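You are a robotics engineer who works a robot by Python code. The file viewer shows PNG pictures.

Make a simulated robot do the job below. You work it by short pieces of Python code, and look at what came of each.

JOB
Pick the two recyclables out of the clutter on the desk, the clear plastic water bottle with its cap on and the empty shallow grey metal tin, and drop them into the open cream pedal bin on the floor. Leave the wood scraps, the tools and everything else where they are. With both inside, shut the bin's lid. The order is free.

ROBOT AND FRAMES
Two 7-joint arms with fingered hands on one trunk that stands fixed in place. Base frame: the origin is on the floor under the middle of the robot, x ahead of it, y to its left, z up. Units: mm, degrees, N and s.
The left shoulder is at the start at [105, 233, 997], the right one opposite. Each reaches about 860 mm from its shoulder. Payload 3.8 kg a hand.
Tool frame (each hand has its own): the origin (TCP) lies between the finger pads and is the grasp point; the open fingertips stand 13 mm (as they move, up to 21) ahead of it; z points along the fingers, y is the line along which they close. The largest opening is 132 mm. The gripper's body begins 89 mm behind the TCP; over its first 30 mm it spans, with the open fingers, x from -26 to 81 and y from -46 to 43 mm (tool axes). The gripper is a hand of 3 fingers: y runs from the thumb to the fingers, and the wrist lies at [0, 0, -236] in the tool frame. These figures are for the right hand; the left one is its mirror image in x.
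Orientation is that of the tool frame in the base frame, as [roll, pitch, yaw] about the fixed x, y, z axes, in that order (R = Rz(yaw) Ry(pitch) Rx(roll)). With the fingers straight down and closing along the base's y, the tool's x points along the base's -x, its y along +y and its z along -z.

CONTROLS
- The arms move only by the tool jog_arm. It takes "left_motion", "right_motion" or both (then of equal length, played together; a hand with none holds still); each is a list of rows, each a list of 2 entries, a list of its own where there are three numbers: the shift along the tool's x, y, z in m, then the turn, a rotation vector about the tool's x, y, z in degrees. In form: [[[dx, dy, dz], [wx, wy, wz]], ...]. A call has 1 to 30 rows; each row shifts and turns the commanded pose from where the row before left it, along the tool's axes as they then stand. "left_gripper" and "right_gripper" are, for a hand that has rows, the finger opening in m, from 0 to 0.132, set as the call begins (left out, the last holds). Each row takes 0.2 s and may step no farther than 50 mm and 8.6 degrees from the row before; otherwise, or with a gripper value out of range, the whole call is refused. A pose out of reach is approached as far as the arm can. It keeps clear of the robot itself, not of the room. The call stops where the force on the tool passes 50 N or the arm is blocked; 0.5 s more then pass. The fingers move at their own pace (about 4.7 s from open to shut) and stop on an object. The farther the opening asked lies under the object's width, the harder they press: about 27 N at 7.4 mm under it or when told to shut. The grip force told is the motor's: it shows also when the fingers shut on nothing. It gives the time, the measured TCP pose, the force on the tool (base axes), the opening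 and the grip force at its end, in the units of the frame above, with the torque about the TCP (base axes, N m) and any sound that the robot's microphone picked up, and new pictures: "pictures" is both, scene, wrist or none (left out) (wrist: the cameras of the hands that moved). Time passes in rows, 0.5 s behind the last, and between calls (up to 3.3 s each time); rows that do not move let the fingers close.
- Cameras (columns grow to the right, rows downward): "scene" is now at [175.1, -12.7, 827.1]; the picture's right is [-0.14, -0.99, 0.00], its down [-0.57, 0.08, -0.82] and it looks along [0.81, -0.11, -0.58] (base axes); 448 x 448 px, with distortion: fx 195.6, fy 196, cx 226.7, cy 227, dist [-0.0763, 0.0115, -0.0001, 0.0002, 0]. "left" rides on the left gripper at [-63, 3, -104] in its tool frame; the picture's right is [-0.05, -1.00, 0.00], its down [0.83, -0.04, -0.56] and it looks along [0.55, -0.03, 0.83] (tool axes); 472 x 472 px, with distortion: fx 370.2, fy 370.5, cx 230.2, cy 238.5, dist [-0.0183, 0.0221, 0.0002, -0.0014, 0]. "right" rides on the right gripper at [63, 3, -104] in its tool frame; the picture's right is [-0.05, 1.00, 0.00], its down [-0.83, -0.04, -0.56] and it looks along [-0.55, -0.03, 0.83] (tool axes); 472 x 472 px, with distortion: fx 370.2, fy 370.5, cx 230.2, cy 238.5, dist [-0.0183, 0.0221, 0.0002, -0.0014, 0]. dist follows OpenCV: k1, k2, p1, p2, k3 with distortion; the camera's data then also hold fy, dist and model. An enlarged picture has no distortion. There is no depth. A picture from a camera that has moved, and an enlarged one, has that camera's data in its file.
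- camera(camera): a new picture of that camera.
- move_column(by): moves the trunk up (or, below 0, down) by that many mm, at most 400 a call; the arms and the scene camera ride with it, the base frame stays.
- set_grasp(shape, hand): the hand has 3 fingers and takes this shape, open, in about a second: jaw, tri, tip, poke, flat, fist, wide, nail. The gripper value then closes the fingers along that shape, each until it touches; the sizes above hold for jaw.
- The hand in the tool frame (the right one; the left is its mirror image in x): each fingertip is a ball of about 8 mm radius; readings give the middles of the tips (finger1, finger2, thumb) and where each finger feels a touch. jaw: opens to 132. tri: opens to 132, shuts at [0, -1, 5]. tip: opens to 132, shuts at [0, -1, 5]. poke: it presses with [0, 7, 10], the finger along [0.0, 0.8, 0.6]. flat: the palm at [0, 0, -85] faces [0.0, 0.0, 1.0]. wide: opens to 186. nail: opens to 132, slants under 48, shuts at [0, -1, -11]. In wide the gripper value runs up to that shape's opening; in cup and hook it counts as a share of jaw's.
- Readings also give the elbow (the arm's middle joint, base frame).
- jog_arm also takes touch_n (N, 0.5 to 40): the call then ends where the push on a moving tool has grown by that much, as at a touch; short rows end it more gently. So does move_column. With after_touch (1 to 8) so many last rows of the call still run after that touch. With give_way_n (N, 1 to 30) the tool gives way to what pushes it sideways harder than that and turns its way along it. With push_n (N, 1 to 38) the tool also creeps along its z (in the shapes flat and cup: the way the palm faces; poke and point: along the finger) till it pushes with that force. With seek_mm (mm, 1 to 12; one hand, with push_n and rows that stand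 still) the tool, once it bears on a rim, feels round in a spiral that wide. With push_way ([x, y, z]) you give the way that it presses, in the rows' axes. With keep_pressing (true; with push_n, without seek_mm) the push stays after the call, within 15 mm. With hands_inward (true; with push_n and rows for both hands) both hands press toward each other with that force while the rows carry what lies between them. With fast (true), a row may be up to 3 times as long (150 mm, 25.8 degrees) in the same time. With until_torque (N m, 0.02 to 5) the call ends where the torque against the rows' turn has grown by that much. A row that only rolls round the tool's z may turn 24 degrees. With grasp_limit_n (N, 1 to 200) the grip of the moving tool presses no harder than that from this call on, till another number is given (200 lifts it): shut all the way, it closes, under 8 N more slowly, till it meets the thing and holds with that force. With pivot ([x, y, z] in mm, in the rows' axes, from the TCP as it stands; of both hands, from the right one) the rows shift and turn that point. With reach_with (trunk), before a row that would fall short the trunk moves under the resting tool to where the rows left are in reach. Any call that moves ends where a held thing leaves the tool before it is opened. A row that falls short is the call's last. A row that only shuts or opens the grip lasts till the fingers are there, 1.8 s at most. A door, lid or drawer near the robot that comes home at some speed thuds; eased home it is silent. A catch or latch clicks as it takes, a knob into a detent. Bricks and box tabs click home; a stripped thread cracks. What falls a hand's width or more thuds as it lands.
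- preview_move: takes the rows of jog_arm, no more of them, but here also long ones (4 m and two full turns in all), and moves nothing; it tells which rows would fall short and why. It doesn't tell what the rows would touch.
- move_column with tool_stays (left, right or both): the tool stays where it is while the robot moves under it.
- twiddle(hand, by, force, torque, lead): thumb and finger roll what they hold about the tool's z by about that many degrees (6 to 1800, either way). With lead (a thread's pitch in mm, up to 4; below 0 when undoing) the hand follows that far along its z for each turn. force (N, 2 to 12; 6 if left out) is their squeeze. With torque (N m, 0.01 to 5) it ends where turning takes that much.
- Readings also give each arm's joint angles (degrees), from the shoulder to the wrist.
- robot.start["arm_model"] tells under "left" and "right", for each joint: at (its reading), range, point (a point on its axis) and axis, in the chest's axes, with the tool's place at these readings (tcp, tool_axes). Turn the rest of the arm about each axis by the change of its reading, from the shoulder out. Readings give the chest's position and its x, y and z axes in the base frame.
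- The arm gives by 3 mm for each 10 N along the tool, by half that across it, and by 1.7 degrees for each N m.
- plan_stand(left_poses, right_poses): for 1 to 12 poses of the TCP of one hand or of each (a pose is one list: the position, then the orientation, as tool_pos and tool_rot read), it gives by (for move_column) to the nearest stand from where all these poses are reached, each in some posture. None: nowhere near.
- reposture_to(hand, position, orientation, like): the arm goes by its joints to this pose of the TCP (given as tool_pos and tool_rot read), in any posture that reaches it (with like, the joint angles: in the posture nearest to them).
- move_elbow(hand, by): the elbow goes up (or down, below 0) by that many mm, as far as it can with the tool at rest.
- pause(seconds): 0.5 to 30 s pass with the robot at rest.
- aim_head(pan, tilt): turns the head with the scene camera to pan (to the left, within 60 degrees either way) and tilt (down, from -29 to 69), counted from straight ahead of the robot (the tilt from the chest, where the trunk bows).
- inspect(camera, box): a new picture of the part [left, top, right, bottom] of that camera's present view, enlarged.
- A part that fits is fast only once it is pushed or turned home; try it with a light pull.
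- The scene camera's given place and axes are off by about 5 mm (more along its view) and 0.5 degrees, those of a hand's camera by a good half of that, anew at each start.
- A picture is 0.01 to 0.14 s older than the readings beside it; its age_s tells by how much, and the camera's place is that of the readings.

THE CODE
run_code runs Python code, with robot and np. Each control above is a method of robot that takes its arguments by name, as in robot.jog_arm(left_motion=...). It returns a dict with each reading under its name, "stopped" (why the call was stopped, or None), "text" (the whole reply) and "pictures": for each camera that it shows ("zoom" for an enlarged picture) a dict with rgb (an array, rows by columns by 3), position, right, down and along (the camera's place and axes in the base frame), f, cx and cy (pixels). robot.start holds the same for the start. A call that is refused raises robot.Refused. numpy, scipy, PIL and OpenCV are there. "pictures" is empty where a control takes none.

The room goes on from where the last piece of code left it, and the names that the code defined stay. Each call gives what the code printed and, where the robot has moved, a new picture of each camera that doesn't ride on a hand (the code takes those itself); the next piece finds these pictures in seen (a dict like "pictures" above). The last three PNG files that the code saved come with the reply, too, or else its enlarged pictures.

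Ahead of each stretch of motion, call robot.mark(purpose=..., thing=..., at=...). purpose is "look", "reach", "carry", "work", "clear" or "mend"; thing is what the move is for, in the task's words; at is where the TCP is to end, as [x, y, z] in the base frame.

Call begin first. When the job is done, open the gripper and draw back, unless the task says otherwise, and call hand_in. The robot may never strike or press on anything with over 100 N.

Request:
begin()

```text
The code runs in /workdir/runs/start0.
t: 0.0
left_tool_pos: [488.5, 165.2, 1004.8]
left_tool_rot: [-179.9, 0.0, -179.9]
left_force: [1.0, 0.3, -0.6]
left_torque: [0.0, -0.04, -0.01]
left_grip_width: 131.7
left_gripper_force: 0.1
left_shape: jaw
left_fingertips: [[-11.9, 73.6, 4.9], [12.2, 74.3, 4.4], [1.0, -74.7, 4.0]]
left_joint angles: [134.2, 66.2, -59.1, 95.7, -68.2, 115.2, -22.8]
left_elbow: [362.9, 397.3, 1106.0]
right_tool_pos: [568.0, -253.9, 1062.0]
right_tool_rot: [-180.0, 0.0, -179.9]
right_force: [-0.1, 0.1, 0.3]
right_torque: [0.0, 0.02, 0.0]
right_grip_width: 132.1
right_gripper_force: 0.0
right_shape: jaw
right_fingertips: [[11.9, 73.6, 4.9], [-11.9, 74.0, 4.9], [0.4, -75.5, 4.0]]
right_joint angles: [158.3, 3.8, 97.4, 66.1, 69.2, 115.2, 48.5]
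right_elbow: [350.4, -99.7, 1162.3]
trunk travel left (down, up): [-286.0, 196.0]
chest position: [58.0, 0.8, 989.3]
chest axes: [[0.8353, 0.0003, -0.5498], [-0.0004, 1.0, 0.0], [0.5498, 0.0002, 0.8353]]
head pan, tilt: [-8.1, 35.2]
at 0 s; pictures: scene
```

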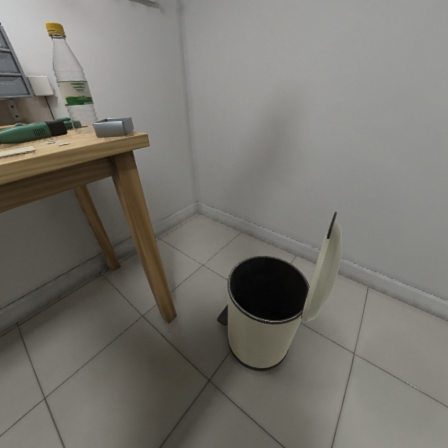

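```python
from PIL import Image
import json
print(robot.start.keys())
print(robot.start['text'] if 'text' in robot.start else '')
print(robot.start['arm_model'])
for c in ['scene','left','right']:
    r=robot.camera(camera=c)
    p=r['pictures'][c]
    print(c,{k:v for k,v in p.items() if k!='rgb'})
    Image.fromarray(p['rgb']).resize((896,896),Image.LANCZOS).save(f'{c}0.png')
    globals()['P0_'+c]=p
```

```text
dict_keys(['stopped', 'text', 't', 'left_tool_pos', 'left_tool_rot', 'left_force', 'left_torque', 'left_grip_width', 'left_gripper_force', 'left_shape', 'left_fingertips', 'left_joint angles', 'left_elbow', 'right_tool_pos', 'right_tool_rot', 'right_force', 'right_torque', 'right_grip_width', 'right_gripper_force', 'right_shape', 'right_fingertips', 'right_joint angles', 'right_elbow', 'trunk travel left (down, up)', 'chest position', 'chest axes', 'head pan, tilt', 'pictures', 'arm_model'])
t: 0.0
left_tool_pos: [488.5, 165.2, 1004.8]
left_tool_rot: [-179.9, 0.0, -179.9]
left_force: [1.0, 0.3, -0.6]
left_torque: [0.0, -0.04, -0.01]
left_grip_width: 131.7
left_gripper_force: 0.1
left_shape: jaw
left_fingertips: [[-11.9, 73.6, 4.9], [12.2, 74.3, 4.4], [1.0, -74.7, 4.0]]
left_joint angles: [134.2, 66.2, -59.1, 95.7, -68.2, 115.2, -22.8]
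left_elbow: [362.9, 397.3, 1106.0]
right_tool_pos: [568.0, -253.9, 1062.0]
right_tool_rot: [-180.0, 0.0, -179.9]
right_force: [-0.1, 0.1, 0.3]
right_torque: [0.0, 0.02, 0.0]
right_grip_width: 132.1
right_gripper_force: 0.0
right_shape: jaw
right_fingertips: [[11.9, 73.6, 4.9], [-11.9, 74.0, 4.9], [0.4, -75.5, 4.0]]
right_joint angles: [158.3, 3.8, 97.4, 66.1, 69.2, 115.2, 48.5]
right_elbow: [350.4, -99.7, 1162.3]
trunk travel left (down, up): [-286.0, 196.0]
chest position: [58.0, 0.8, 989.3]
chest axes: [[0.8353, 0.0003, -0.5498], [-0.0004, 1.0, 0.0], [0.5498, 0.0002, 0.8353]]
head pan, tilt: [-8.1, 35.2]
{'left': {'at': [134.22, 66.19, -59.13, 95.67, -68.16, 115.16, -22.78], 'range': [[-66.0, 170.0], [-23.0, 147.0], [-147.0, 147.0], [2.0, 144.0], [-164.0, 164.0], [-115.0, 115.0], [-172.0, 172.0]], 'point': [[20.0, 173.9, 0.0], [34.6, 232.7, 33.1], [80.1, 289.3, 96.9], [189.3, 398.5, 264.1], [209.1, 334.0, 337.6], [221.2, 165.2, 448.6], [251.4, 165.2, 402.6]], 'axis': [[0.0, -0.9553, -0.2955], [-0.6975, -0.2118, 0.6846], [-0.4701, -0.5859, -0.6601], [0.8762, -0.2196, -0.429], [-0.0594, 0.8341, -0.5484], [0.7699, 0.388, 0.5067], [-0.5498, 0.0002, 0.8353]], 'slides': [False, False, False, False, False, False, False], 'tcp': [351.1, 165.2, 251.2], 'tool_axes': [[-0.8353, -0.0008, -0.5498], [-0.0005, 1.0, -0.0006], [0.5498, -0.0002, -0.8353]]}, 'right': {'at': [158.31, 3.77, 97.37, 66.08, 69.23, 115.16, 48.52], 'range': [[-66.0, 170.0], [-23.0, 147.0], [-147.0, 147.0], [2.0, 144.0], [-164.0, 164.0], [-115.0, 115.0], [-172.0, 172.0]], 'point': [[20.0, -173.9, 0.0], [27.5, -231.3, 37.6], [62.3, -184.0, 114.5], [149.5, -99.5, 307.0], [188.4, -132.9, 392.5], [255.7, -254.2, 539.9], [285.9, -254.2, 494.0]], 'axis': [[0.0, -0.9553, 0.2955], [0.9292, -0.1092, -0.3531], [0.3595, 0.4887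, 0.7949], [0.9105, 0.0027, -0.4134], [0.3324, -0.5993, 0.7283], [0.5527, 0.7495, 0.3645], [0.5504, 0.0002, -0.8349]], 'slides': [False, False, False, False, False, False, False], 'tcp': [385.8, -254.2, 342.6], 'tool_axes': [[-0.8349, -0.0005, -0.5504], [-0.0005, 1.0, -0.0001], [0.5504, 0.0002, -0.8349]]}}
scene {'position': array([175.1, -12.7, 827.1]), 'right': array([-0.1402, -0.9901,  0.    ]), 'down': array([-0.5707,  0.0808, -0.8172]), 'along': array([ 0.8091, -0.1146, -0.5764]), 'f': 195.6, 'cx': 226.7, 'cy': 227.0, 'fy': 196.0, 'dist': array([-0.0763,  0.0115, -0.0001,  0.0002,  0.    ]), 'model': 'radial', 'age_s': 0.128}
left {'position': array([ 553. ,  168.2, 1109.8]), 'right': array([ 0.0533, -0.9986, -0.0013]), 'down': array([-0.8305, -0.045 ,  0.5553]), 'along': array([-0.5546, -0.0286, -0.8316]), 'f': 370.2, 'cx': 230.2, 'cy': 238.5, 'fy': 370.5, 'dist': array([-0.0183,  0.0221,  0.0002, -0.0014,  0.    ]), 'model': 'radial', 'age_s': 0.113}
right {'position': array([ 506.2, -250.4, 1166.4]), 'right': array([ 5.030e-02,  9.987e-01, -7.000e-04]), 'down': array([ 0.8301, -0.0415,  0.5561]), 'along': array([ 0.5554, -0.0286, -0.8311]), 'f': 370.2, 'cx': 230.2, 'cy': 238.5, 'fy': 370.5, 'dist': array([-0.0183,  0.0221,  0.0002, -0.0014,  0.    ]), 'model': 'radial', 'age_s': 0.122}
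at 0 s; pictures: scene0.png, left0.png, right0.png
```

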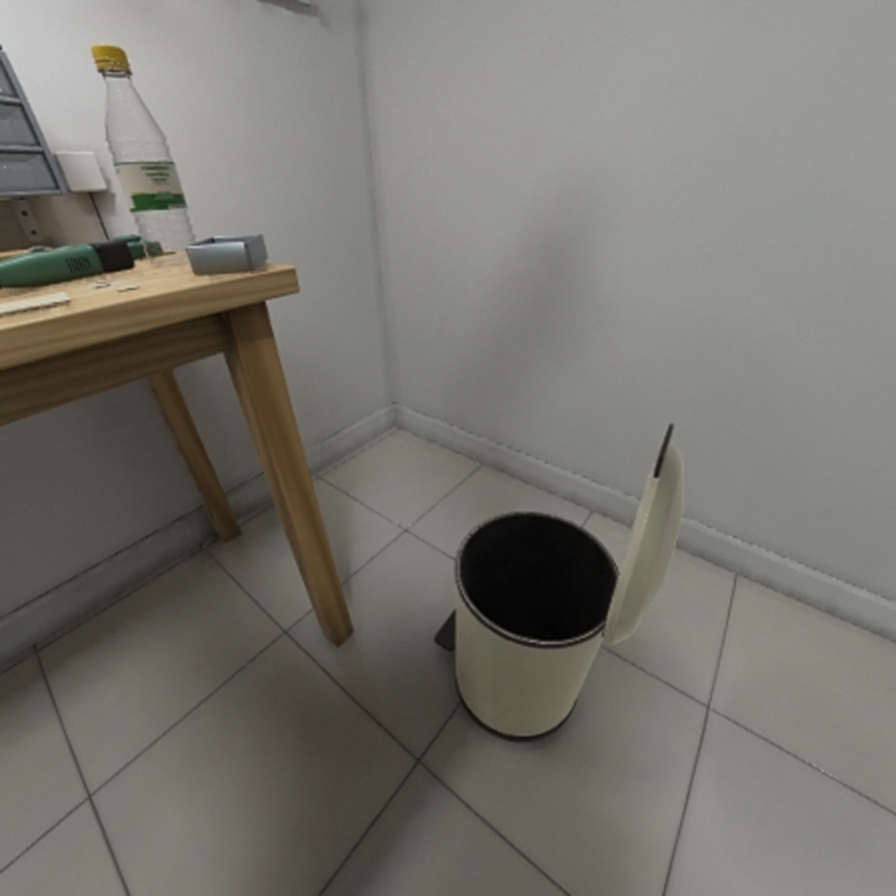

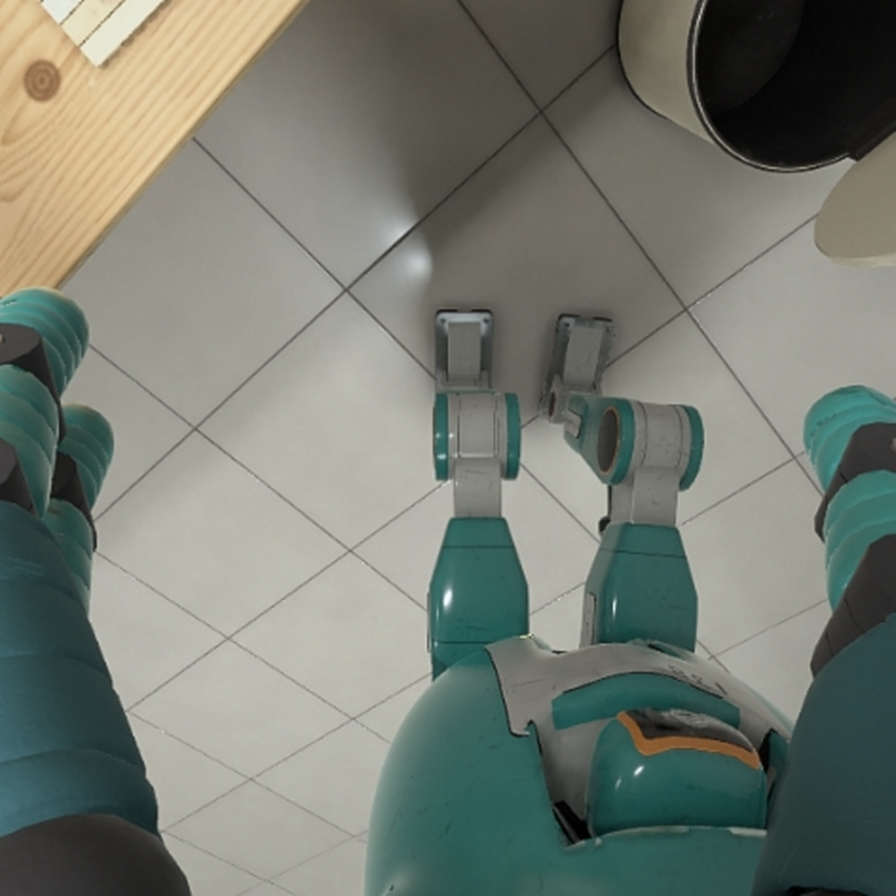

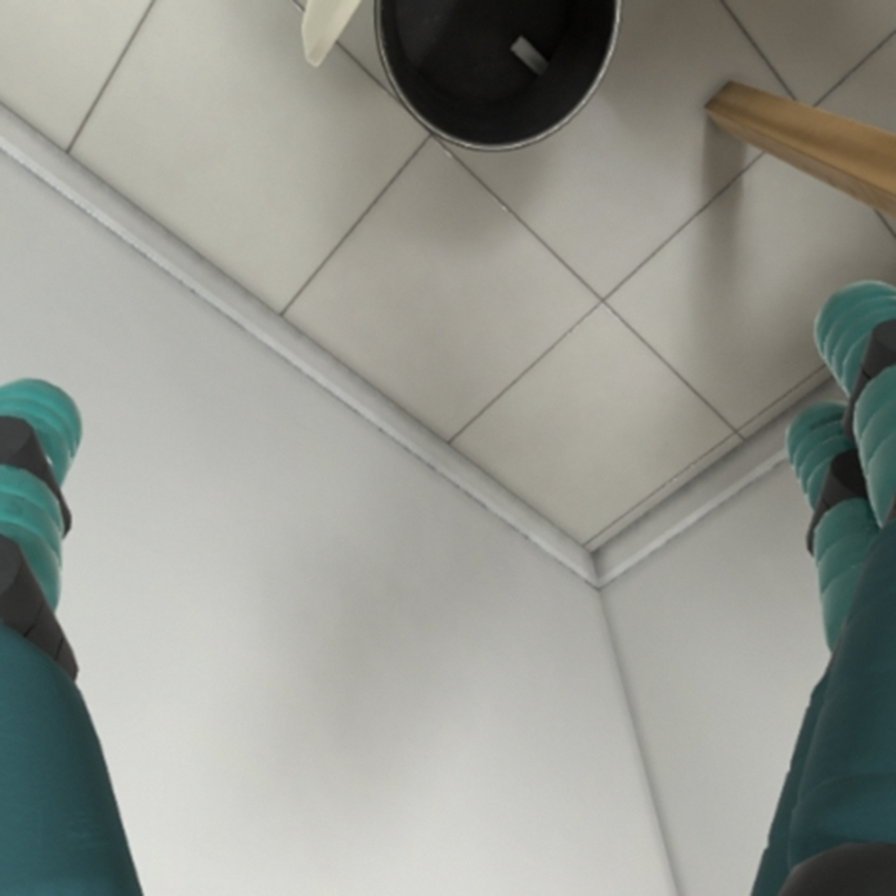

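```python
import cv2
from scipy.spatial.transform import Rotation as Rot
np.set_printoptions(precision=1,suppress=True,linewidth=160)
def KD(p):
    K=np.array([[p['f'],0,p['cx']],[0,p.get('fy',p['f']),p['cy']],[0,0,1.]])
    D=np.array(p.get('dist',np.zeros(5)),float) if p.get('dist') is not None else np.zeros(5)
    return K,D
def ray(p,u,v):
    K,D=KD(p)
    xy=cv2.undistortPointsIter(np.array([[[u,v]]],float),K,D,None,None,(3,100,1e-9))[0,0]
    d=p['right']*xy[0]+p['down']*xy[1]+p['along']
    return np.array(p['position'],float),d/np.linalg.norm(d)
def onz(p,u,v,z):
    o,d=ray(p,u,v); return o+d*(z-o[2])/d[2]
def proj(p,X):
    K,D=KD(p)
    X=np.atleast_2d(np.array(X,float))-p['position']
    Xc=X@np.array([p['right'],p['down'],p['along']]).T
    uv,_=cv2.projectPoints(Xc,np.zeros(3),np.zeros(3),K,D)
    return uv[:,0,:]
def tri(*obs):
    A=np.zeros((3,3));b=np.zeros(3);rs=[]
    for p,u,v in obs:
        o,d=ray(p,u,v);M=np.eye(3)-np.outer(d,d);A+=M;b+=M@o;rs.append((o,M))
    X=np.linalg.solve(A,b)
    return X,[round(float(np.linalg.norm(M@(X-o))),1) for o,M in rs]
def zoom(cam,box,name=None):
    r=robot.inspect(camera=cam,box=box); p=r['pictures']['zoom']
    if name: Image.fromarray(p['rgb']).save(name)
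    return p
Z1=zoom('scene',[0,10,160,170],'z1.png')
Z2=zoom('scene',[200,200,370,380],'z2.png')
Z3=zoom('right',[140,0,340,100],'z3.png')
for z in (Z1,Z2,Z3): print(z['rgb'].shape,{k:v for k,v in z.items() if k!='rgb'})
```

```text
(448, 448, 3) {'position': array([175.1, -12.7, 827.1]), 'right': array([-0.1, -1. ,  0. ]), 'down': array([-0.6,  0.1, -0.8]), 'along': array([ 0.8, -0.1, -0.6]), 'f': 456.2, 'cx': 605.8, 'cy': 580.5, 'age_s': 0.128}
(448, 448, 3) {'position': array([175.1, -12.7, 827.1]), 'right': array([-0.1, -1. ,  0. ]), 'down': array([-0.6,  0.1, -0.8]), 'along': array([ 0.8, -0.1, -0.6]), 'f': 450.6, 'cx': 76.5, 'cy': 64.6, 'age_s': 0.128}
(472, 472, 3) {'position': array([ 506.2, -250.4, 1166.4]), 'right': array([ 0.1,  1. , -0. ]), 'down': array([ 0.8, -0. ,  0.6]), 'along': array([ 0.6, -0. , -0.8]), 'f': 869.5, 'cx': 212.1, 'cy': 577.7, 'age_s': 0.122}
at 0 s; pictures: z1.png, z2.png, z3.png
```

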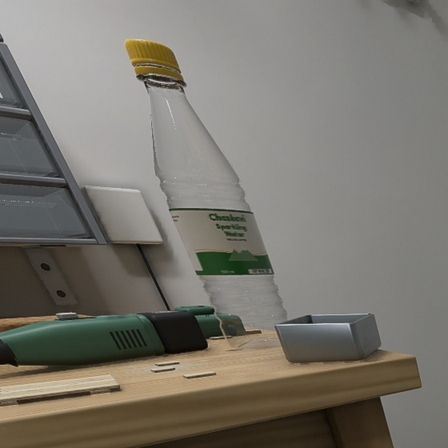

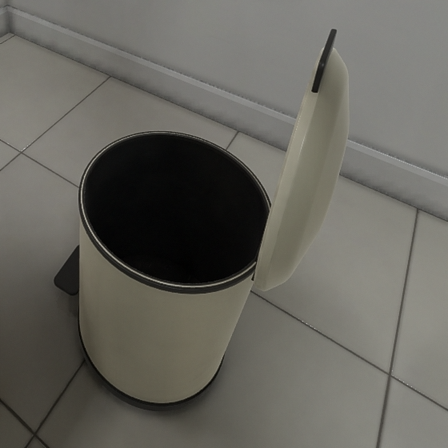

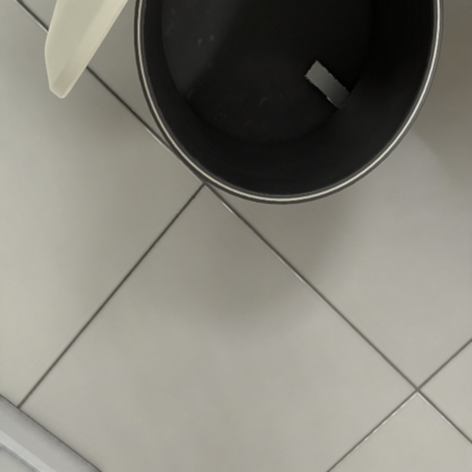

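```python
from scipy.optimize import least_squares
np.set_printoptions(precision=3,suppress=True,linewidth=160)
s=472/896
def w(x,y): return ((x+.5)*s-.5,(y+.5)*s-.5)
obs=[(Z2,u,v) for u,v in [(81,190),(143,132),(200,140),(240,163),(190,287),(130,270),(95,237),(100,150)]]
obs+=[(Z3,u,v) for u,v in [(138,20),(150,100),(203,175),(280,200),(360,174),(420,100),(441,10)]]
obs+=[(P0_left,*w(x,y)) for x,y in [(702,5),(692,60),(705,120),(740,157),(790,170),(840,160)]]
def res(q):
    return [np.hypot(*(onz(p,u,v,q[2])[:2]-q[:2]))-q[3] for p,u,v in obs]
f=least_squares(res,[560,-200,300,100]);print(f.x,np.round(f.fun,1))
BIN=f.x
# floor checks
print('tile', onz(Z3,204,184,0), onz(Z2,238,132,0))
print('tile2', onz(Z3,418,390,0), onz(P0_scene,203,264,0))
print('tile3', onz(P0_left,*w(541,111),0), onz(P0_scene,209.5,380.5,0))
print('leg foot', onz(P0_scene,169,322,0),onz(P0_right,*w(728,82),0),onz(P0_right,*w(706,105),0))
print('corner',onz(P0_right,*w(588,547),0),onz(P0_scene,199,214,0),'wall',onz(P0_right,*w(67,152),0))
for z in (700,720,740,750,760):
    print(z,'edge L',onz(P0_left,*w(308,0),z),onz(P0_left,*w(60,287),z),'scene',onz(Z1,415,356,z),onz(Z1,0,420,z))
print('strip',tri((P0_left,*w(97,67)),(Z1,0,404)))
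```

```text
[ 536.084 -191.862  347.24   120.85 ] [ 0.3  1.3 -3.3 -2.4  0.8  1.2 -0.   2.8 -1.  -0.2  1.9  1.2  0.6 -0.5  0.5 -2.7 -2.2 -1.5 -0.8  0.8  3.1]
tile [ 699.081 -270.987    0.   ] [ 972.427 -554.179    0.   ]
tile2 [982.068  15.483   0.   ] [987.173  11.236   0.   ]
tile3 [411.131  12.538   0.   ] [409.053  16.001   0.   ]
leg foot [653.116 176.788   0.   ] [646.916 173.22    0.   ] [676.335 145.593   0.   ]
corner [1549.507   27.362    0.   ] [1548.461   19.804    0.   ] wall [ 694.244 -836.98     0.   ]
700 edge L [543.596 231.691 700.   ] [388.428 389.24  700.   ] scene [1012.896  176.755  700.   ] [701.312 502.818 700.   ]
720 edge L [544.055 228.593 720.   ] [396.459 378.452 720.   ] scene [881.064 146.943 720.   ] [618.509 421.698 720.   ]
740 edge L [544.514 225.494 740.   ] [404.491 367.664 740.   ] scene [749.231 117.131 740.   ] [535.706 340.578 740.   ]
750 edge L [544.743 223.945 750.   ] [408.507 362.27  750.   ] scene [683.315 102.225 750.   ] [494.305 300.018 750.   ]
760 edge L [544.973 222.395 760.   ] [412.523 356.877 760.   ] scene [617.398  87.319 760.   ] [452.903 259.458 760.   ]
strip (array([515.587, 316.793, 754.642]), [1.7, 1.7])
at 0 s; pictures: none, as the robot has not moved
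```

```python
np.set_printoptions(precision=1,suppress=True,linewidth=160)
for n,(u,v) in dict(tinFL=(289,362),tinFR=(362,360),tinBR=(381,347),bot=(255,349),corner=(415,356)).items(): print(n,onz(Z1,u,v,752))
robot.mark(purpose='look',thing='the bottle and the tin on the desk',at=[488.5,165.2,1004.8])
r=robot.aim_head(pan=22,tilt=18)
print(r['text'])
P1=r['pictures']['scene']
print({k:v for k,v in P1.items() if k!='rgb'})
Image.fromarray(P1['rgb']).resize((896,896),Image.LANCZOS).save('s1.png')
```

```text
tinFL [654.  204.2 752. ]
tinFR [655.3 142.7 752. ]
tinBR [730.9 144.9 752. ]
bot [735.4 268.6 752. ]
corner [670.1  99.2 752. ]
t: 1.4
left_tool_pos: [488.5, 165.2, 1004.8]
left_tool_rot: [-179.9, 0.0, -179.9]
left_force: [0.7, 0.3, -0.1]
left_torque: [0.05, 0.03, -0.01]
left_grip_width: 131.7
left_gripper_force: 0.1
left_shape: jaw
left_fingertips: [[-11.9, 73.6, 4.9], [12.2, 74.3, 4.4], [1.0, -74.7, 4.0]]
left_joint angles: [134.2, 66.2, -59.1, 95.7, -68.2, 115.2, -22.8]
left_elbow: [362.9, 397.3, 1106.0]
right_tool_pos: [567.9, -254.2, 1062.0]
right_tool_rot: [-180.0, 0.0, -180.0]
right_force: [-0.3, -0.3, -0.1]
right_torque: [0.03, -0.03, 0.01]
right_grip_width: 132.1
right_gripper_force: 0.1
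right_shape: jaw
right_fingertips: [[11.9, 73.6, 4.9], [-11.9, 74.0, 4.9], [0.4, -75.5, 4.0]]
right_joint angles: [158.3, 3.8, 97.4, 66.1, 69.2, 115.2, 48.5]
right_elbow: [350.8, -101.5, 1163.6]
trunk travel left (down, up): [-286.0, 196.0]
chest position: [58.0, 0.8, 989.3]
chest axes: [[0.8353, 0.0, -0.5498], [0.0, 1.0, 0.0], [0.5498, 0.0, 0.8353]]
head pan, tilt: [22.1, 18.0]
{'position': array([174.8,  36.3, 855.6]), 'right': array([ 0.4, -0.9,  0. ]), 'down': array([-0.3, -0.1, -1. ]), 'along': array([ 0.9,  0.4, -0.3]), 'f': 195.6, 'cx': 226.7, 'cy': 227.0, 'fy': 196.0, 'dist': array([-0.1,  0. , -0. ,  0. ,  0. ]), 'model': 'radial', 'age_s': 0.11}
at 1 s; pictures: scene, s1.png
```

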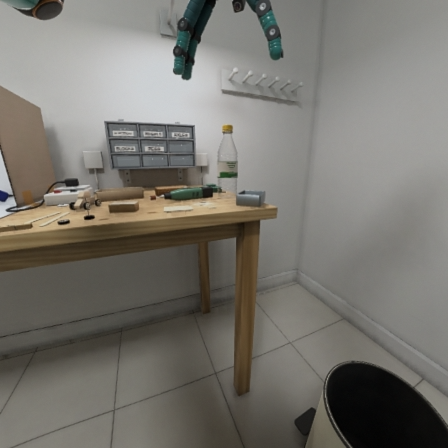

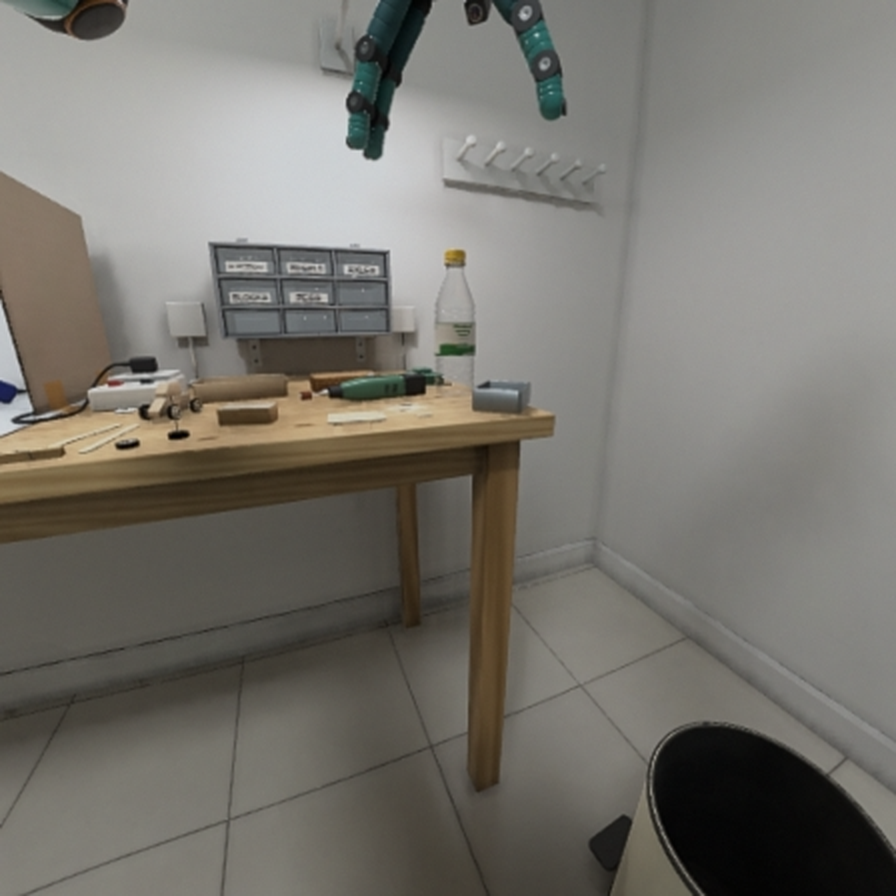

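```python
Z4=zoom('scene',[185,115,285,215],'z4.png')
Z5=zoom('scene',[210,160,285,235],'z5.png')
Z6=zoom('scene',[90,130,230,270],'z6.png')
for n in '456':
    Image.open(f'z{n}.png').resize((896,896),Image.LANCZOS).save(f'z{n}.png')
```

```text
at 1 s; pictures: z4.png, z5.png, z6.png
```

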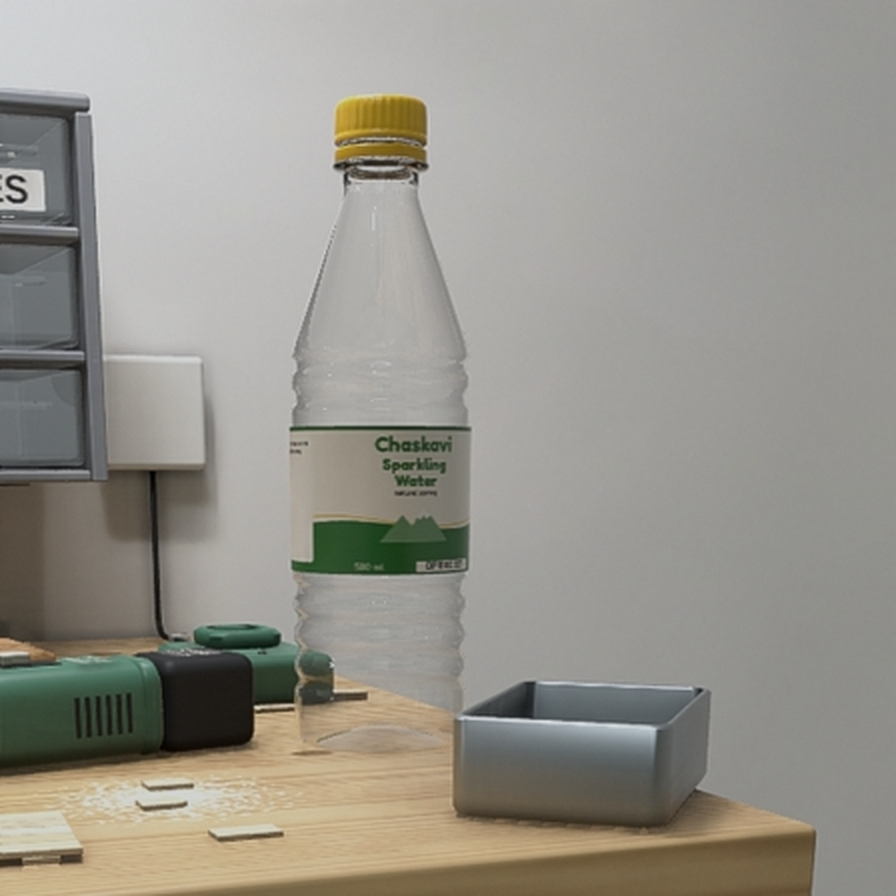

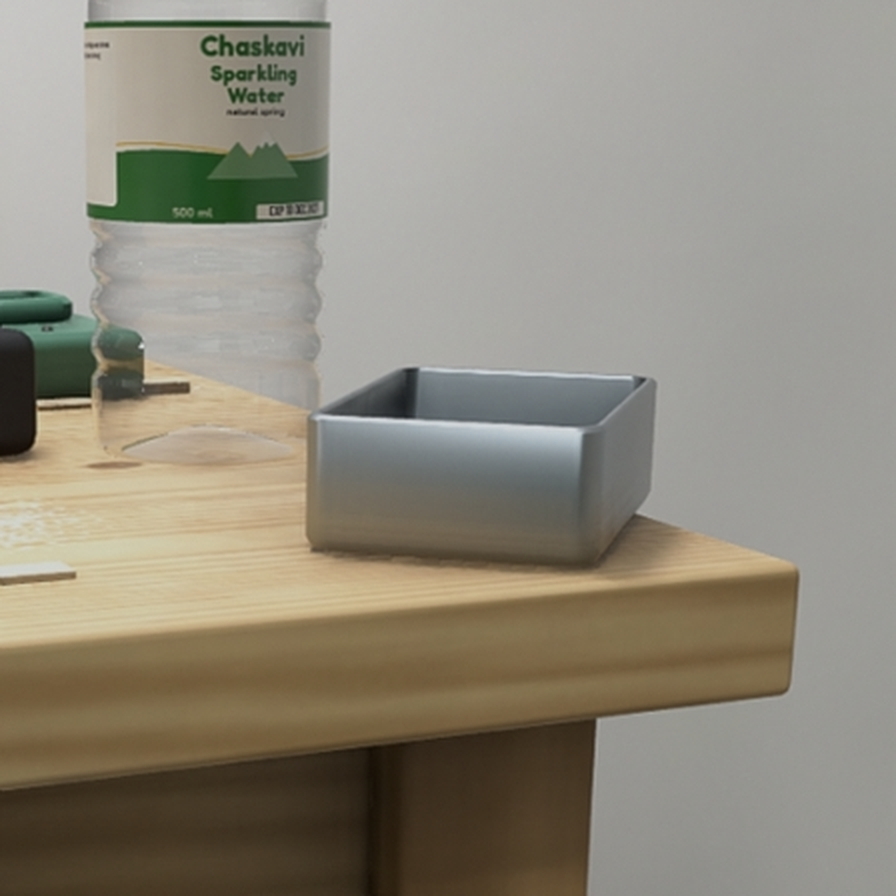

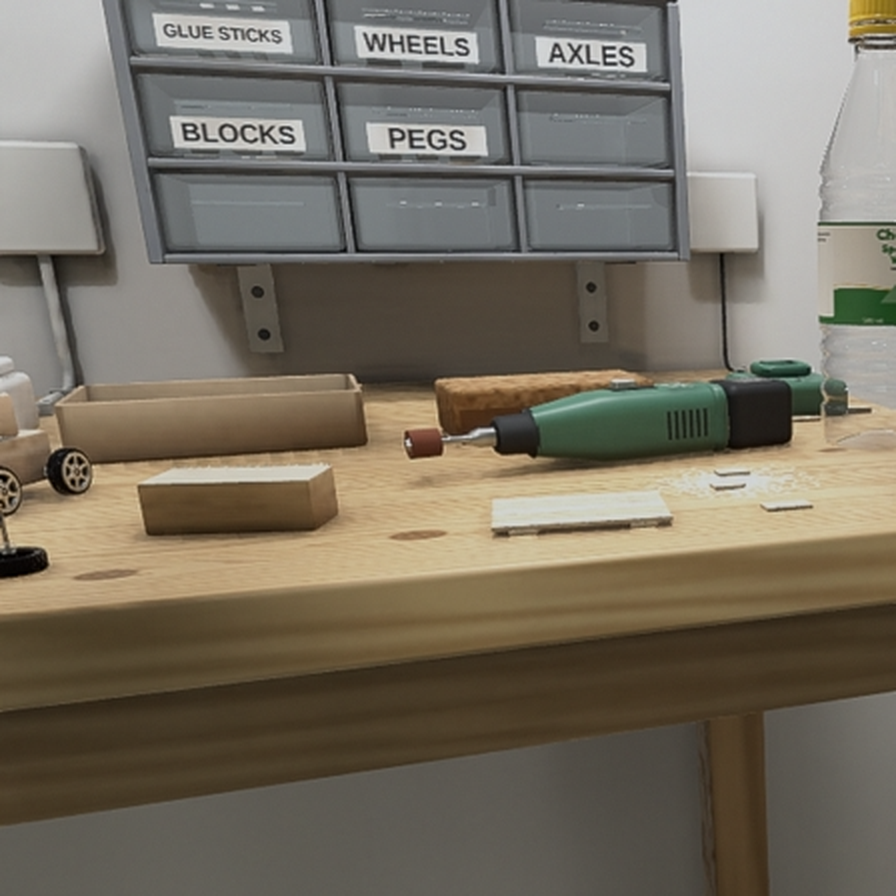

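```python
def h(x,y): return ((x+.5)/2-.5,(y+.5)/2-.5)
print('corner',tri((Z1,415,356),(Z5,*h(798,565))))
print('captop',tri((Z1,147,42),(Z4,*h(381,97))))
print('tin FL top',tri((Z1,276,325),(Z5,*h(310,416))))
print('tin BR top',tri((Z1,373,315),(Z5,*h(655,378))))
print('strip',tri((P0_left,*w(97,67)),(Z6,*h(492,528))))
print('strip R',tri((Z1,120,385),(Z6,*h(671,517))))
for z in (750,752,755):
    print(z)
    for n,(x,y) in dict(FL=(310,550),FR=(595,568),BR=(648,497),corner=(798,565),edge=(0,645),side=(640,515),side2=(150,365)).items(): print('  ',n,onz(Z5,*h(x,y),z))
    for n,(x,y) in dict(botL=(298,738),botF=(381,753),tool=(254,745),tool2=(165,752)).items(): print('  ',n,onz(Z4,*h(x,y),z))
for z in (778,780,782):
    print(z,[onz(Z5,*h(x,y),z) for x,y in [(310,417),(598,429),(657,377),(405,367)]])
    print(z,[onz(Z1,x,y,z) for x,y in [(275,325),(351,323),(374,314),(306,314)]])
```

```text
corner (array([670. ,  99.2, 752. ]), [0.0, 0.0])
captop (array([769.2, 274.7, 969.3]), [0.2, 0.2])
tin FL top (array([652.9, 203.5, 780.6]), [0.4, 0.4])
tin BR top (array([727.9, 143.6, 781.7]), [0.7, 0.7])
strip (array([512.8, 320.9, 754.7]), [2.9, 2.9])
strip R (array([559. , 276.7, 754.3]), [0.7, 0.7])
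750
   FL [655.1 204.1 750. ]
   FR [660.3 140.6 750. ]
   BR [748.2 147.1 750. ]
   corner [679.9 100.4 750. ]
   edge [550.8 229.  750. ]
   side [723.8 144.1 750. ]
   side2 [938.5 364.6 750. ]
   botL [770.4 309.3 750. ]
   botF [750.7 266.9 750. ]
   tool [749.2 317.9 750. ]
   tool2 [722.8 341.4 750. ]
752
   FL [646.  200.9 752. ]
   FR [651.1 138.7 752. ]
   BR [737.4 145.  752. ]
   corner [670.3  99.2 752. ]
   edge [543.7 225.3 752. ]
   side [713.4 142.  752. ]
   side2 [924.  358.4 752. ]
   botL [759.1 304.1 752. ]
   botF [739.8 262.5 752. ]
   tool [738.3 312.5 752. ]
   tool2 [712.4 335.6 752. ]
755
   FL [632.3 196.1 755. ]
   FR [637.3 135.7 755. ]
   BR [721.1 141.9 755. ]
   corner [656.   97.4 755. ]
   edge [533.  219.9 755. ]
   side [697.8 139.  755. ]
   side2 [902.3 349.  755. ]
   botL [742.2 296.4 755. ]
   botF [723.4 256.  755. ]
   tool [722.  304.5 755. ]
   tool2 [696.9 327.  755. ]
778 [array([665.7, 208.2, 778. ]), array([672.8, 144.3, 778. ]), array([762.4, 149.4, 778. ]), array([757.2, 214.3, 778. ])]
778 [array([684. , 218.1, 778. ]), array([690.9, 154.8, 778. ]), array([777. , 156.5, 778. ]), array([787.3, 229.7, 778. ])]
780 [array([653. , 203.8, 780. ]), array([660. , 141.5, 780. ]), array([747.3, 146.5, 780. ]), array([742.2, 209.7, 780. ])]
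780 [array([663.2, 208.7, 780. ]), array([669.9, 148. , 780. ]), array([752.5, 149.6, 780. ]), array([762.4, 219.8, 780. ])]
782 [array([640.4, 199.4, 782. ]), array([647.1, 138.8, 782. ]), array([732.1, 143.6, 782. ]), array([727.2, 205.1, 782. ])]
782 [array([642.5, 199.3, 782. ]), array([648.9, 141.2, 782. ]), array([727.9, 142.8, 782. ]), array([737.5, 210. , 782. ])]
at 1 s; pictures: none, as the robot has not moved
```

```python
def Rad(phi,dl,roll=0):
    p,d=np.radians([phi,dl])
    z=np.array([np.cos(d)*np.cos(p),np.cos(d)*np.sin(p),-np.sin(d)]);y=np.array([-np.sin(p),np.cos(p),0])
    return np.array([np.cross(y,z),y,z]).T@Rot.from_euler('z',roll,degrees=True).as_matrix()
def eul(R): return Rot.from_matrix(R).as_euler('xyz',degrees=True)
def Rof(e): return Rot.from_euler('xyz',e,degrees=True).as_matrix()
def pose(p,R): return [float(v) for v in p]+[float(v) for v in eul(R)]
A=pose([691,174,775],Rad(4,80));B=pose([536,-185,310],Rad(-35,70));C=pose([769,275,850],Rad(8,25));D=pose([550,-205,340],Rad(-40,50))
A1=pose([670,174,850],Rad(4,75));C1=pose([660,260,900],Rad(8,25))
for n,ps in dict(A=[A,A1],B=[B],C=[C,C1],D=[D],all=[A,A1,B,C,C1,D]).items():
    print(n,robot.plan_stand(left_poses=ps)['text'])
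for z in (380,340,280,240,200):
    print(z,robot.plan_stand(left_poses=[pose([536,-185,z],Rad(-35,70))])['text'], robot.plan_stand(left_poses=[A,A1,C,C1,pose([536,-185,z],Rad(-35,70))])['text'])
```

```text
A by: 0.0
B by: -200.0
C by: 0.0
D by: -200.0
all by: -200.0
380 by: -200.0 by: -200.0
340 by: -200.0 by: -200.0
280 by: -200.0 by: -200.0
240 by: -200.0 by: -200.0
200 by: None by: None
at 1 s; pictures: scene
```

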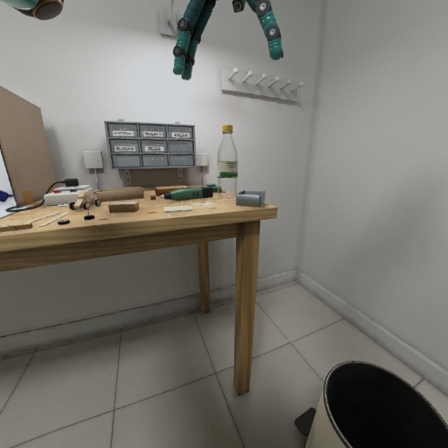

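```python
from scipy.interpolate import CubicSpline, PchipInterpolator
from scipy.spatial.transform import RotationSpline, Slerp
S=dict(r)
def upd(r):
    global S
    S=dict(r); return r
def cur(hand): return np.array(S[hand+'_tool_pos'],float),Rof(S[hand+'_tool_rot'])
def path(p0,R0,wps,step=35,rstep=6.5,nmin=3):
    P=np.array([p0]+[np.array(w_[0],float) for w_ in wps]);Rs=Rot.from_matrix([R0]+[w_[1] for w_ in wps])
    seg=np.maximum(np.linalg.norm(np.diff(P,axis=0),axis=1)/step,np.degrees((Rs[:-1].inv()*Rs[1:]).magnitude())/rstep)
    t=np.r_[0,np.cumsum(np.maximum(seg,1e-3))]
    cs=PchipInterpolator(t,P) if len(P)>2 else (lambda u: P[0]+np.outer(u/t[-1],P[1]-P[0]))
    sl=Slerp(t,Rs)
    n=max(nmin,int(np.ceil(t[-1]+2)))
    v=np.minimum(1,np.minimum(np.arange(1,n+1),np.arange(n,0,-1))/3.)
    u=np.clip(np.cumsum(v)/v.sum()*t[-1],0,t[-1])
    return list(zip(cs(u),sl(u).as_matrix()))
def rows_of(p0,R0,poses):
    rows=[];p,R=p0,R0
    for q,Q in poses:
        rows.append([[float(a) for a in R.T@(q-p)/1000],[float(a) for a in Rot.from_matrix(R.T@Q).as_rotvec(degrees=True)]]);p,R=q,Q
    return rows
def mk(hand,wps,**k):
    p0,R0=cur(hand); return rows_of(p0,R0,path(p0,R0,wps,**k))
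def show(r,hand):
    print('t',r['t'],'stopped',r['stopped'])
    for k in ['tool_pos','tool_rot','force','grip_width','gripper_force','fingertips','joint angles','elbow']: print('  ',k,r[hand+'_'+k])
    for k in r:
        if k not in robot.start and k!='pictures': print('  *',k,r[k])
    print('   chest',r['chest position'],r['trunk travel left (down, up)'])
def save(p,name,k=2): 
    im=Image.fromarray(p['rgb']); im.resize((im.width*k,im.height*k),Image.LANCZOS).save(name)
ZR=[[0,0,0],[0,0,0]]
rows=mk('left',[([610,169,945],Rad(2,80)),([669,172,865],Rad(4,76))])
print(len(rows),robot.preview_move(left_motion=rows)['text'])
```

```text
9 every row is in reach
left fingertips at the last pose, as now bent (base frame): [[677.0, 247.0, 863.0], [654.0, 245.0, 858.0], [675.0, 97.0, 861.0]]
at 1 s; pictures: scene
```

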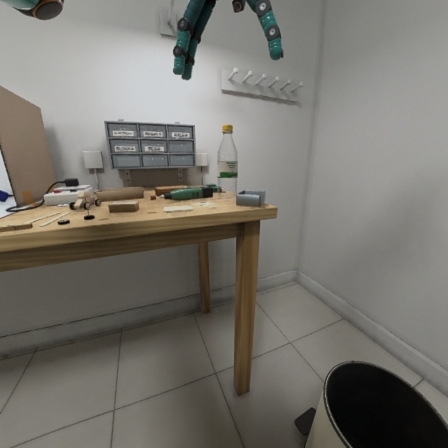

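```python
robot.mark(purpose='reach',thing='the empty shallow grey metal tin',at=[691,174,775])
r=upd(robot.jog_arm(left_motion=rows,left_gripper=0.092,pictures='both'));show(r,'left')
L1=r['pictures']['left'];save(L1,'l1.png')
Z7=zoom('scene',[170,100,300,230]);save(Z7,'z7.png')
```

```text
t 3.6 stopped None
   tool_pos [671.2, 170.5, 865.5]
   tool_rot [179.9, 14.2, -176.0]
   force [-0.8, -0.4, 0.2]
   grip_width 90.4
   gripper_force 0.1
   fingertips [[-11.6, 53.8, 6.1], [12.9, 53.4, 6.3], [0.3, -55.6, 3.8]]
   joint angles [128.2, 58.3, -78.8, 77.0, -90.0, 86.4, -38.5]
   elbow [394.8, 364.7, 1064.2]
  * left joints allow a turn about the tool's z of [130.0, -210.0]
   chest [58.1, 0.7, 988.9] [-286.0, 196.0]
at 4 s; pictures: scene, l1.png, z7.png
```

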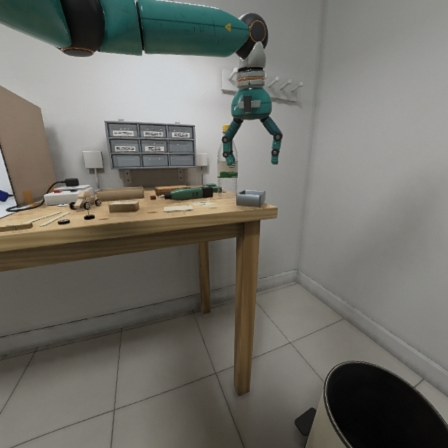

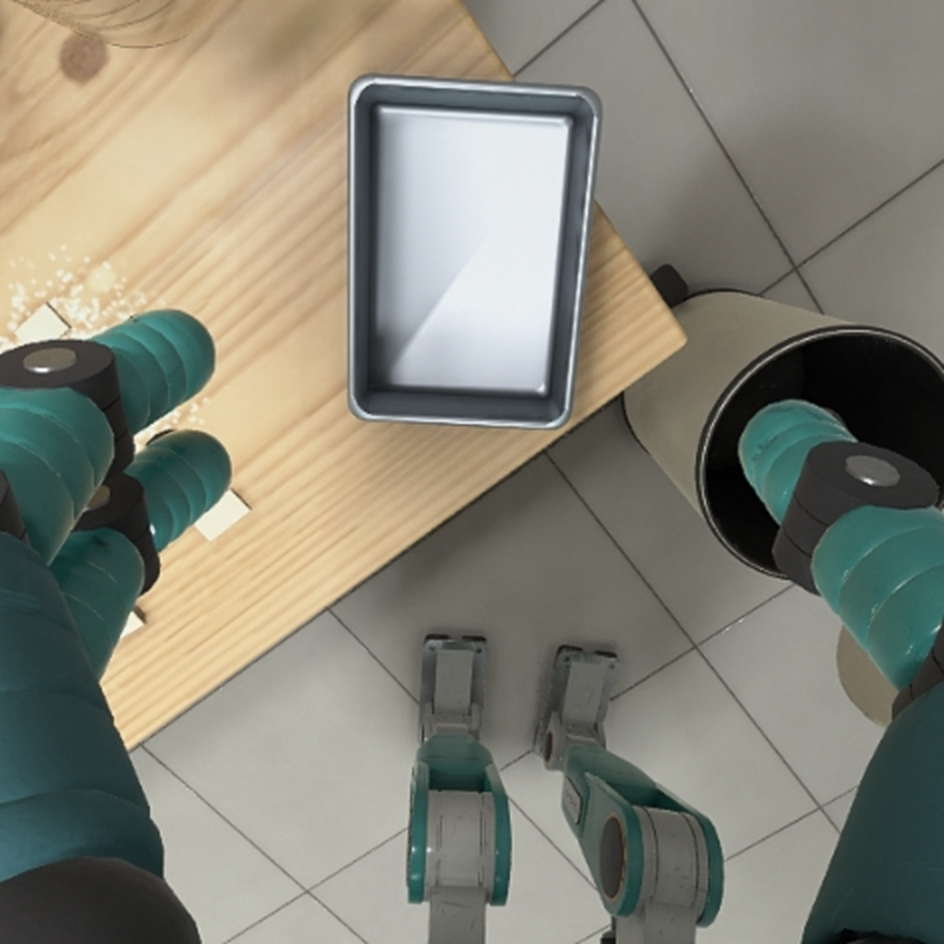

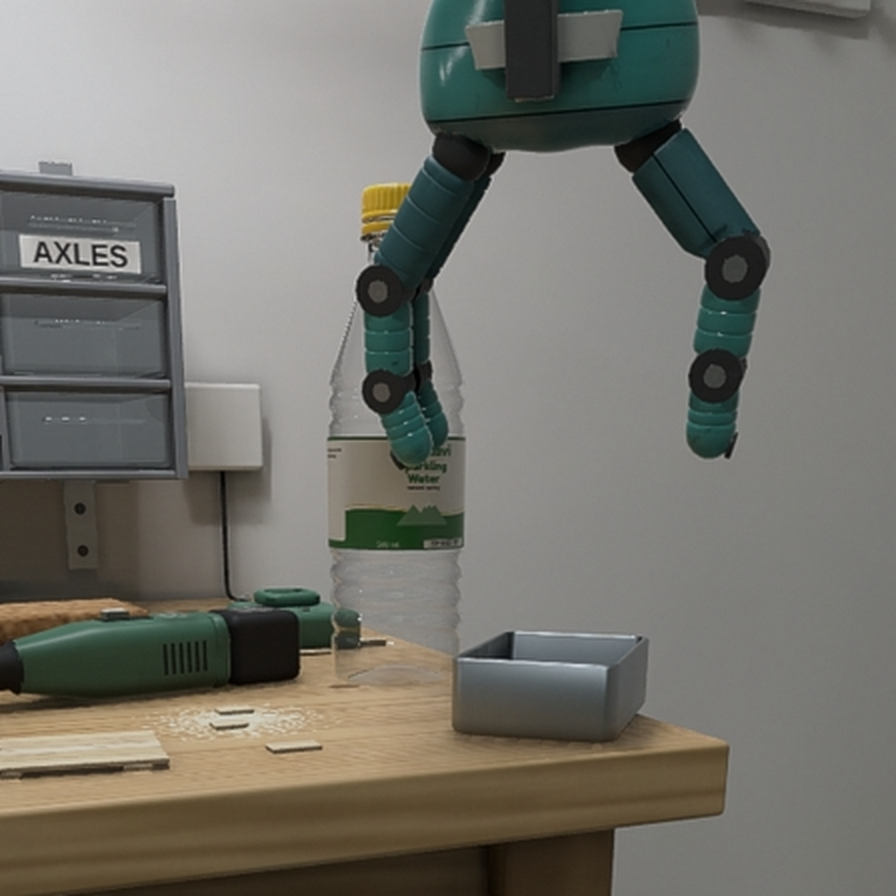

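```python
print('corner',tri((L1,*h(689,342)),(Z5,*h(798,565))))
c=[onz(L1,*h(x,y),781) for x,y in [(348,71),(604,87),(571,430),(348,421)]]
print(c,np.mean(c,0))
print('yaw',np.degrees(np.arctan2(*(c[0]-c[3])[1::-1])),np.degrees(np.arctan2(*(c[1]-c[2])[1::-1])),np.linalg.norm(c[0]-c[1]),np.linalg.norm(c[2]-c[3]),np.linalg.norm(c[0]-c[3]))
print('FLtop',tri((L1,*h(352,417)),(Z5,*h(313,417))))
print('bottle base',[onz(L1,*h(x,y),756) for x,y in [(140,47),(190,30),(210,5),(100,40)]])
print('scraps',onz(L1,*h(222,515),753),onz(L1,*h(45,325),753))
print('bin rim',[onz(L1,*h(x,y),347) for x,y in [(703,470),(850,329),(780,574),(740,375)]])
print([np.hypot(*(onz(L1,*h(x,y),347)[:2]-BIN[:2])) for x,y in [(703,470),(850,329),(780,574),(740,375)]])
print('pedal',onz(L1,*h(660,272),25),onz(P1,*h(603,832),25))
```

```text
corner (array([678.8,  99.6, 750.5]), [0.7, 0.7])
[array([737.3, 206.5, 781. ]), array([741.5, 143.8, 781. ]), array([654.1, 137.2, 781. ]), array([649.3, 200.4, 781. ])] [695.6 171.9 781. ]
yaw 3.9605869819236603 4.296815420182519 62.853350101994266 63.36922453854313 88.24599045553894
FLtop (array([650. , 200.7, 780.3]), [1.3, 1.3])
bottle base [array([739.9, 266.1, 756. ]), array([745.6, 252.8, 756. ]), array([752.1, 247.5, 756. ]), array([740.2, 276.7, 756. ])]
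scraps [603.8 243.3 753. ] [660.9 298.  753. ]
bin rim [array([516.6, -75.2, 347. ]), array([ 657.2, -172.6,  347. ]), array([ 421.4, -174. ,  347. ]), array([606.6, -87.6, 347. ])]
[np.float64(118.27700051680269), np.float64(122.59413261250796), np.float64(116.08898373801053), np.float64(125.8920809369326)]
pedal [671.7 -88.8  25. ] [645.8 -57.1  25. ]
at 4 s; pictures: none, as the robot has not moved
```

```python
robot.mark(purpose='reach',thing='the empty shallow grey metal tin',at=[694,173,772])
rows=mk('left',[([688,173,810],Rad(4,81)),([693.5,173,772],Rad(4,82))],step=20)
print(robot.preview_move(left_motion=rows)['text'])
r=upd(robot.jog_arm(left_motion=rows,left_gripper=0.084,pictures='wrist'));show(r,'left')
save(r['pictures']['left'],'l2.png')
Z7=zoom('scene',[190,130,290,230]);save(Z7,'z7.png')
```

```text
every row is in reach
left fingertips at the last pose, as now bent (base frame): [[700.0, 229.0, 767.0], [676.0, 228.0, 764.0], [696.0, 120.0, 768.0]]
t 5.4 stopped None
   tool_pos [691.7, 174.9, 774.1]
   tool_rot [179.9, 7.8, -175.9]
   force [1.1, 0.3, -0.7]
   grip_width 82.9
   gripper_force 0.1
   fingertips [[-11.9, 48.7, 6.4], [11.7, 48.9, 6.2], [-0.2, -51.4, 4.6]]
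   joint angles [120.3, 50.9, -80.1, 63.6, -89.5, 82.4, -46.2]
   elbow [411.0, 338.6, 1014.2]
  * left joints allow a turn about the tool's z of [120.0, -210.0]
   chest [58.1, 0.8, 988.9] [-286.0, 196.0]
at 5 s; pictures: scene, l2.png, z7.png
```

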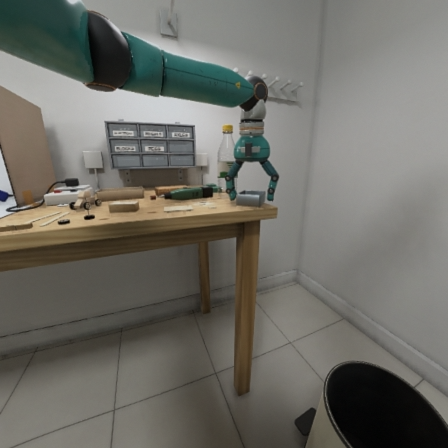

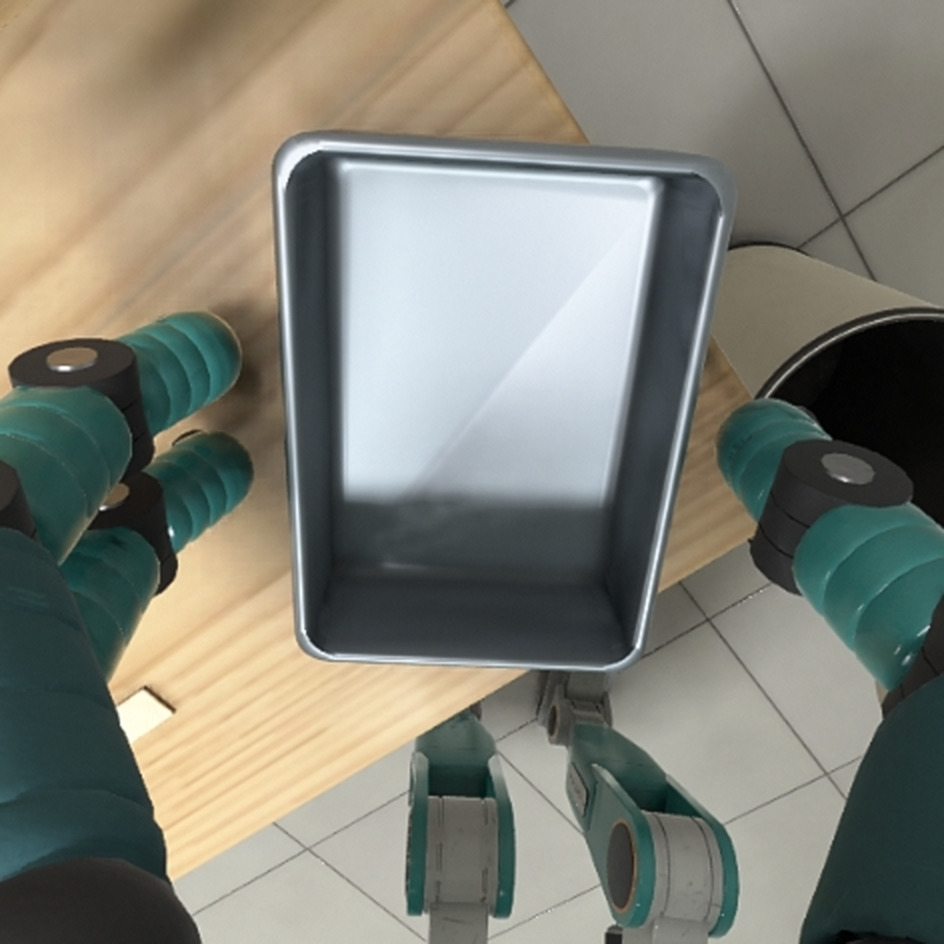

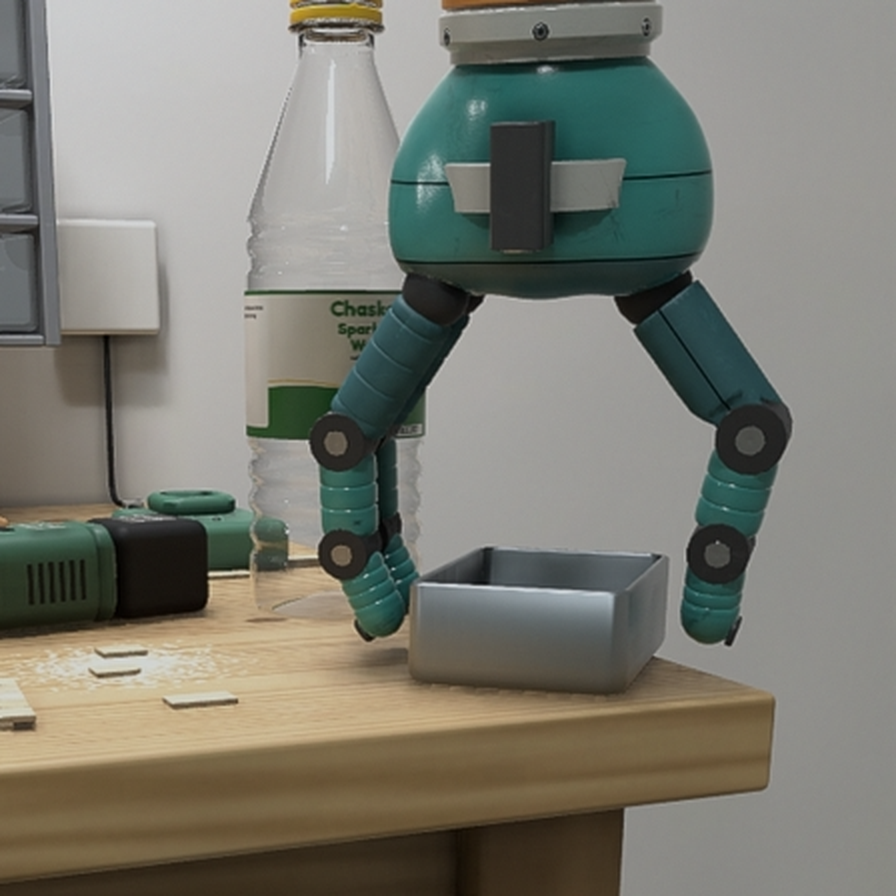

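```python
p,R=cur('left')
rows=rows_of(p,R,[(p+np.array([1.5,-1.8,-2]),R)])+[ZR]*5
r=upd(robot.jog_arm(left_motion=rows,left_gripper=0.0,grasp_limit_n=14,pictures='wrist'));show(r,'left')
save(r['pictures']['left'],'l2.png')
```

```text
t 7.0 stopped None
   tool_pos [692.2, 174.5, 770.0]
   tool_rot [180.0, 7.8, -175.9]
   force [0.3, -0.1, -0.6]
   grip_width 60.6
   gripper_force 13.9
   fingertips [[-12.3, 37.1, 5.1], [12.1, 37.2, 4.6], [0.5, -40.1, 3.8]]
   joint angles [120.1, 50.5, -80.2, 63.3, -89.6, 82.1, -46.2]
   elbow [410.0, 335.4, 1013.0]
  * left_mean force [-0.03, 0.01, 0.03]
  * left_touch [[-11.6, 31.0, 4.5], [10.9, 30.9, 4.8], [0.6, -34.2, 4.0]]
  * right_mean force [0.12, 0.0, -0.18]
  * left joints allow a turn about the tool's z of [120.0, -220.0]
   chest [58.1, 0.8, 988.9] [-286.0, 196.0]
at 7 s; pictures: scene, l2.png
```

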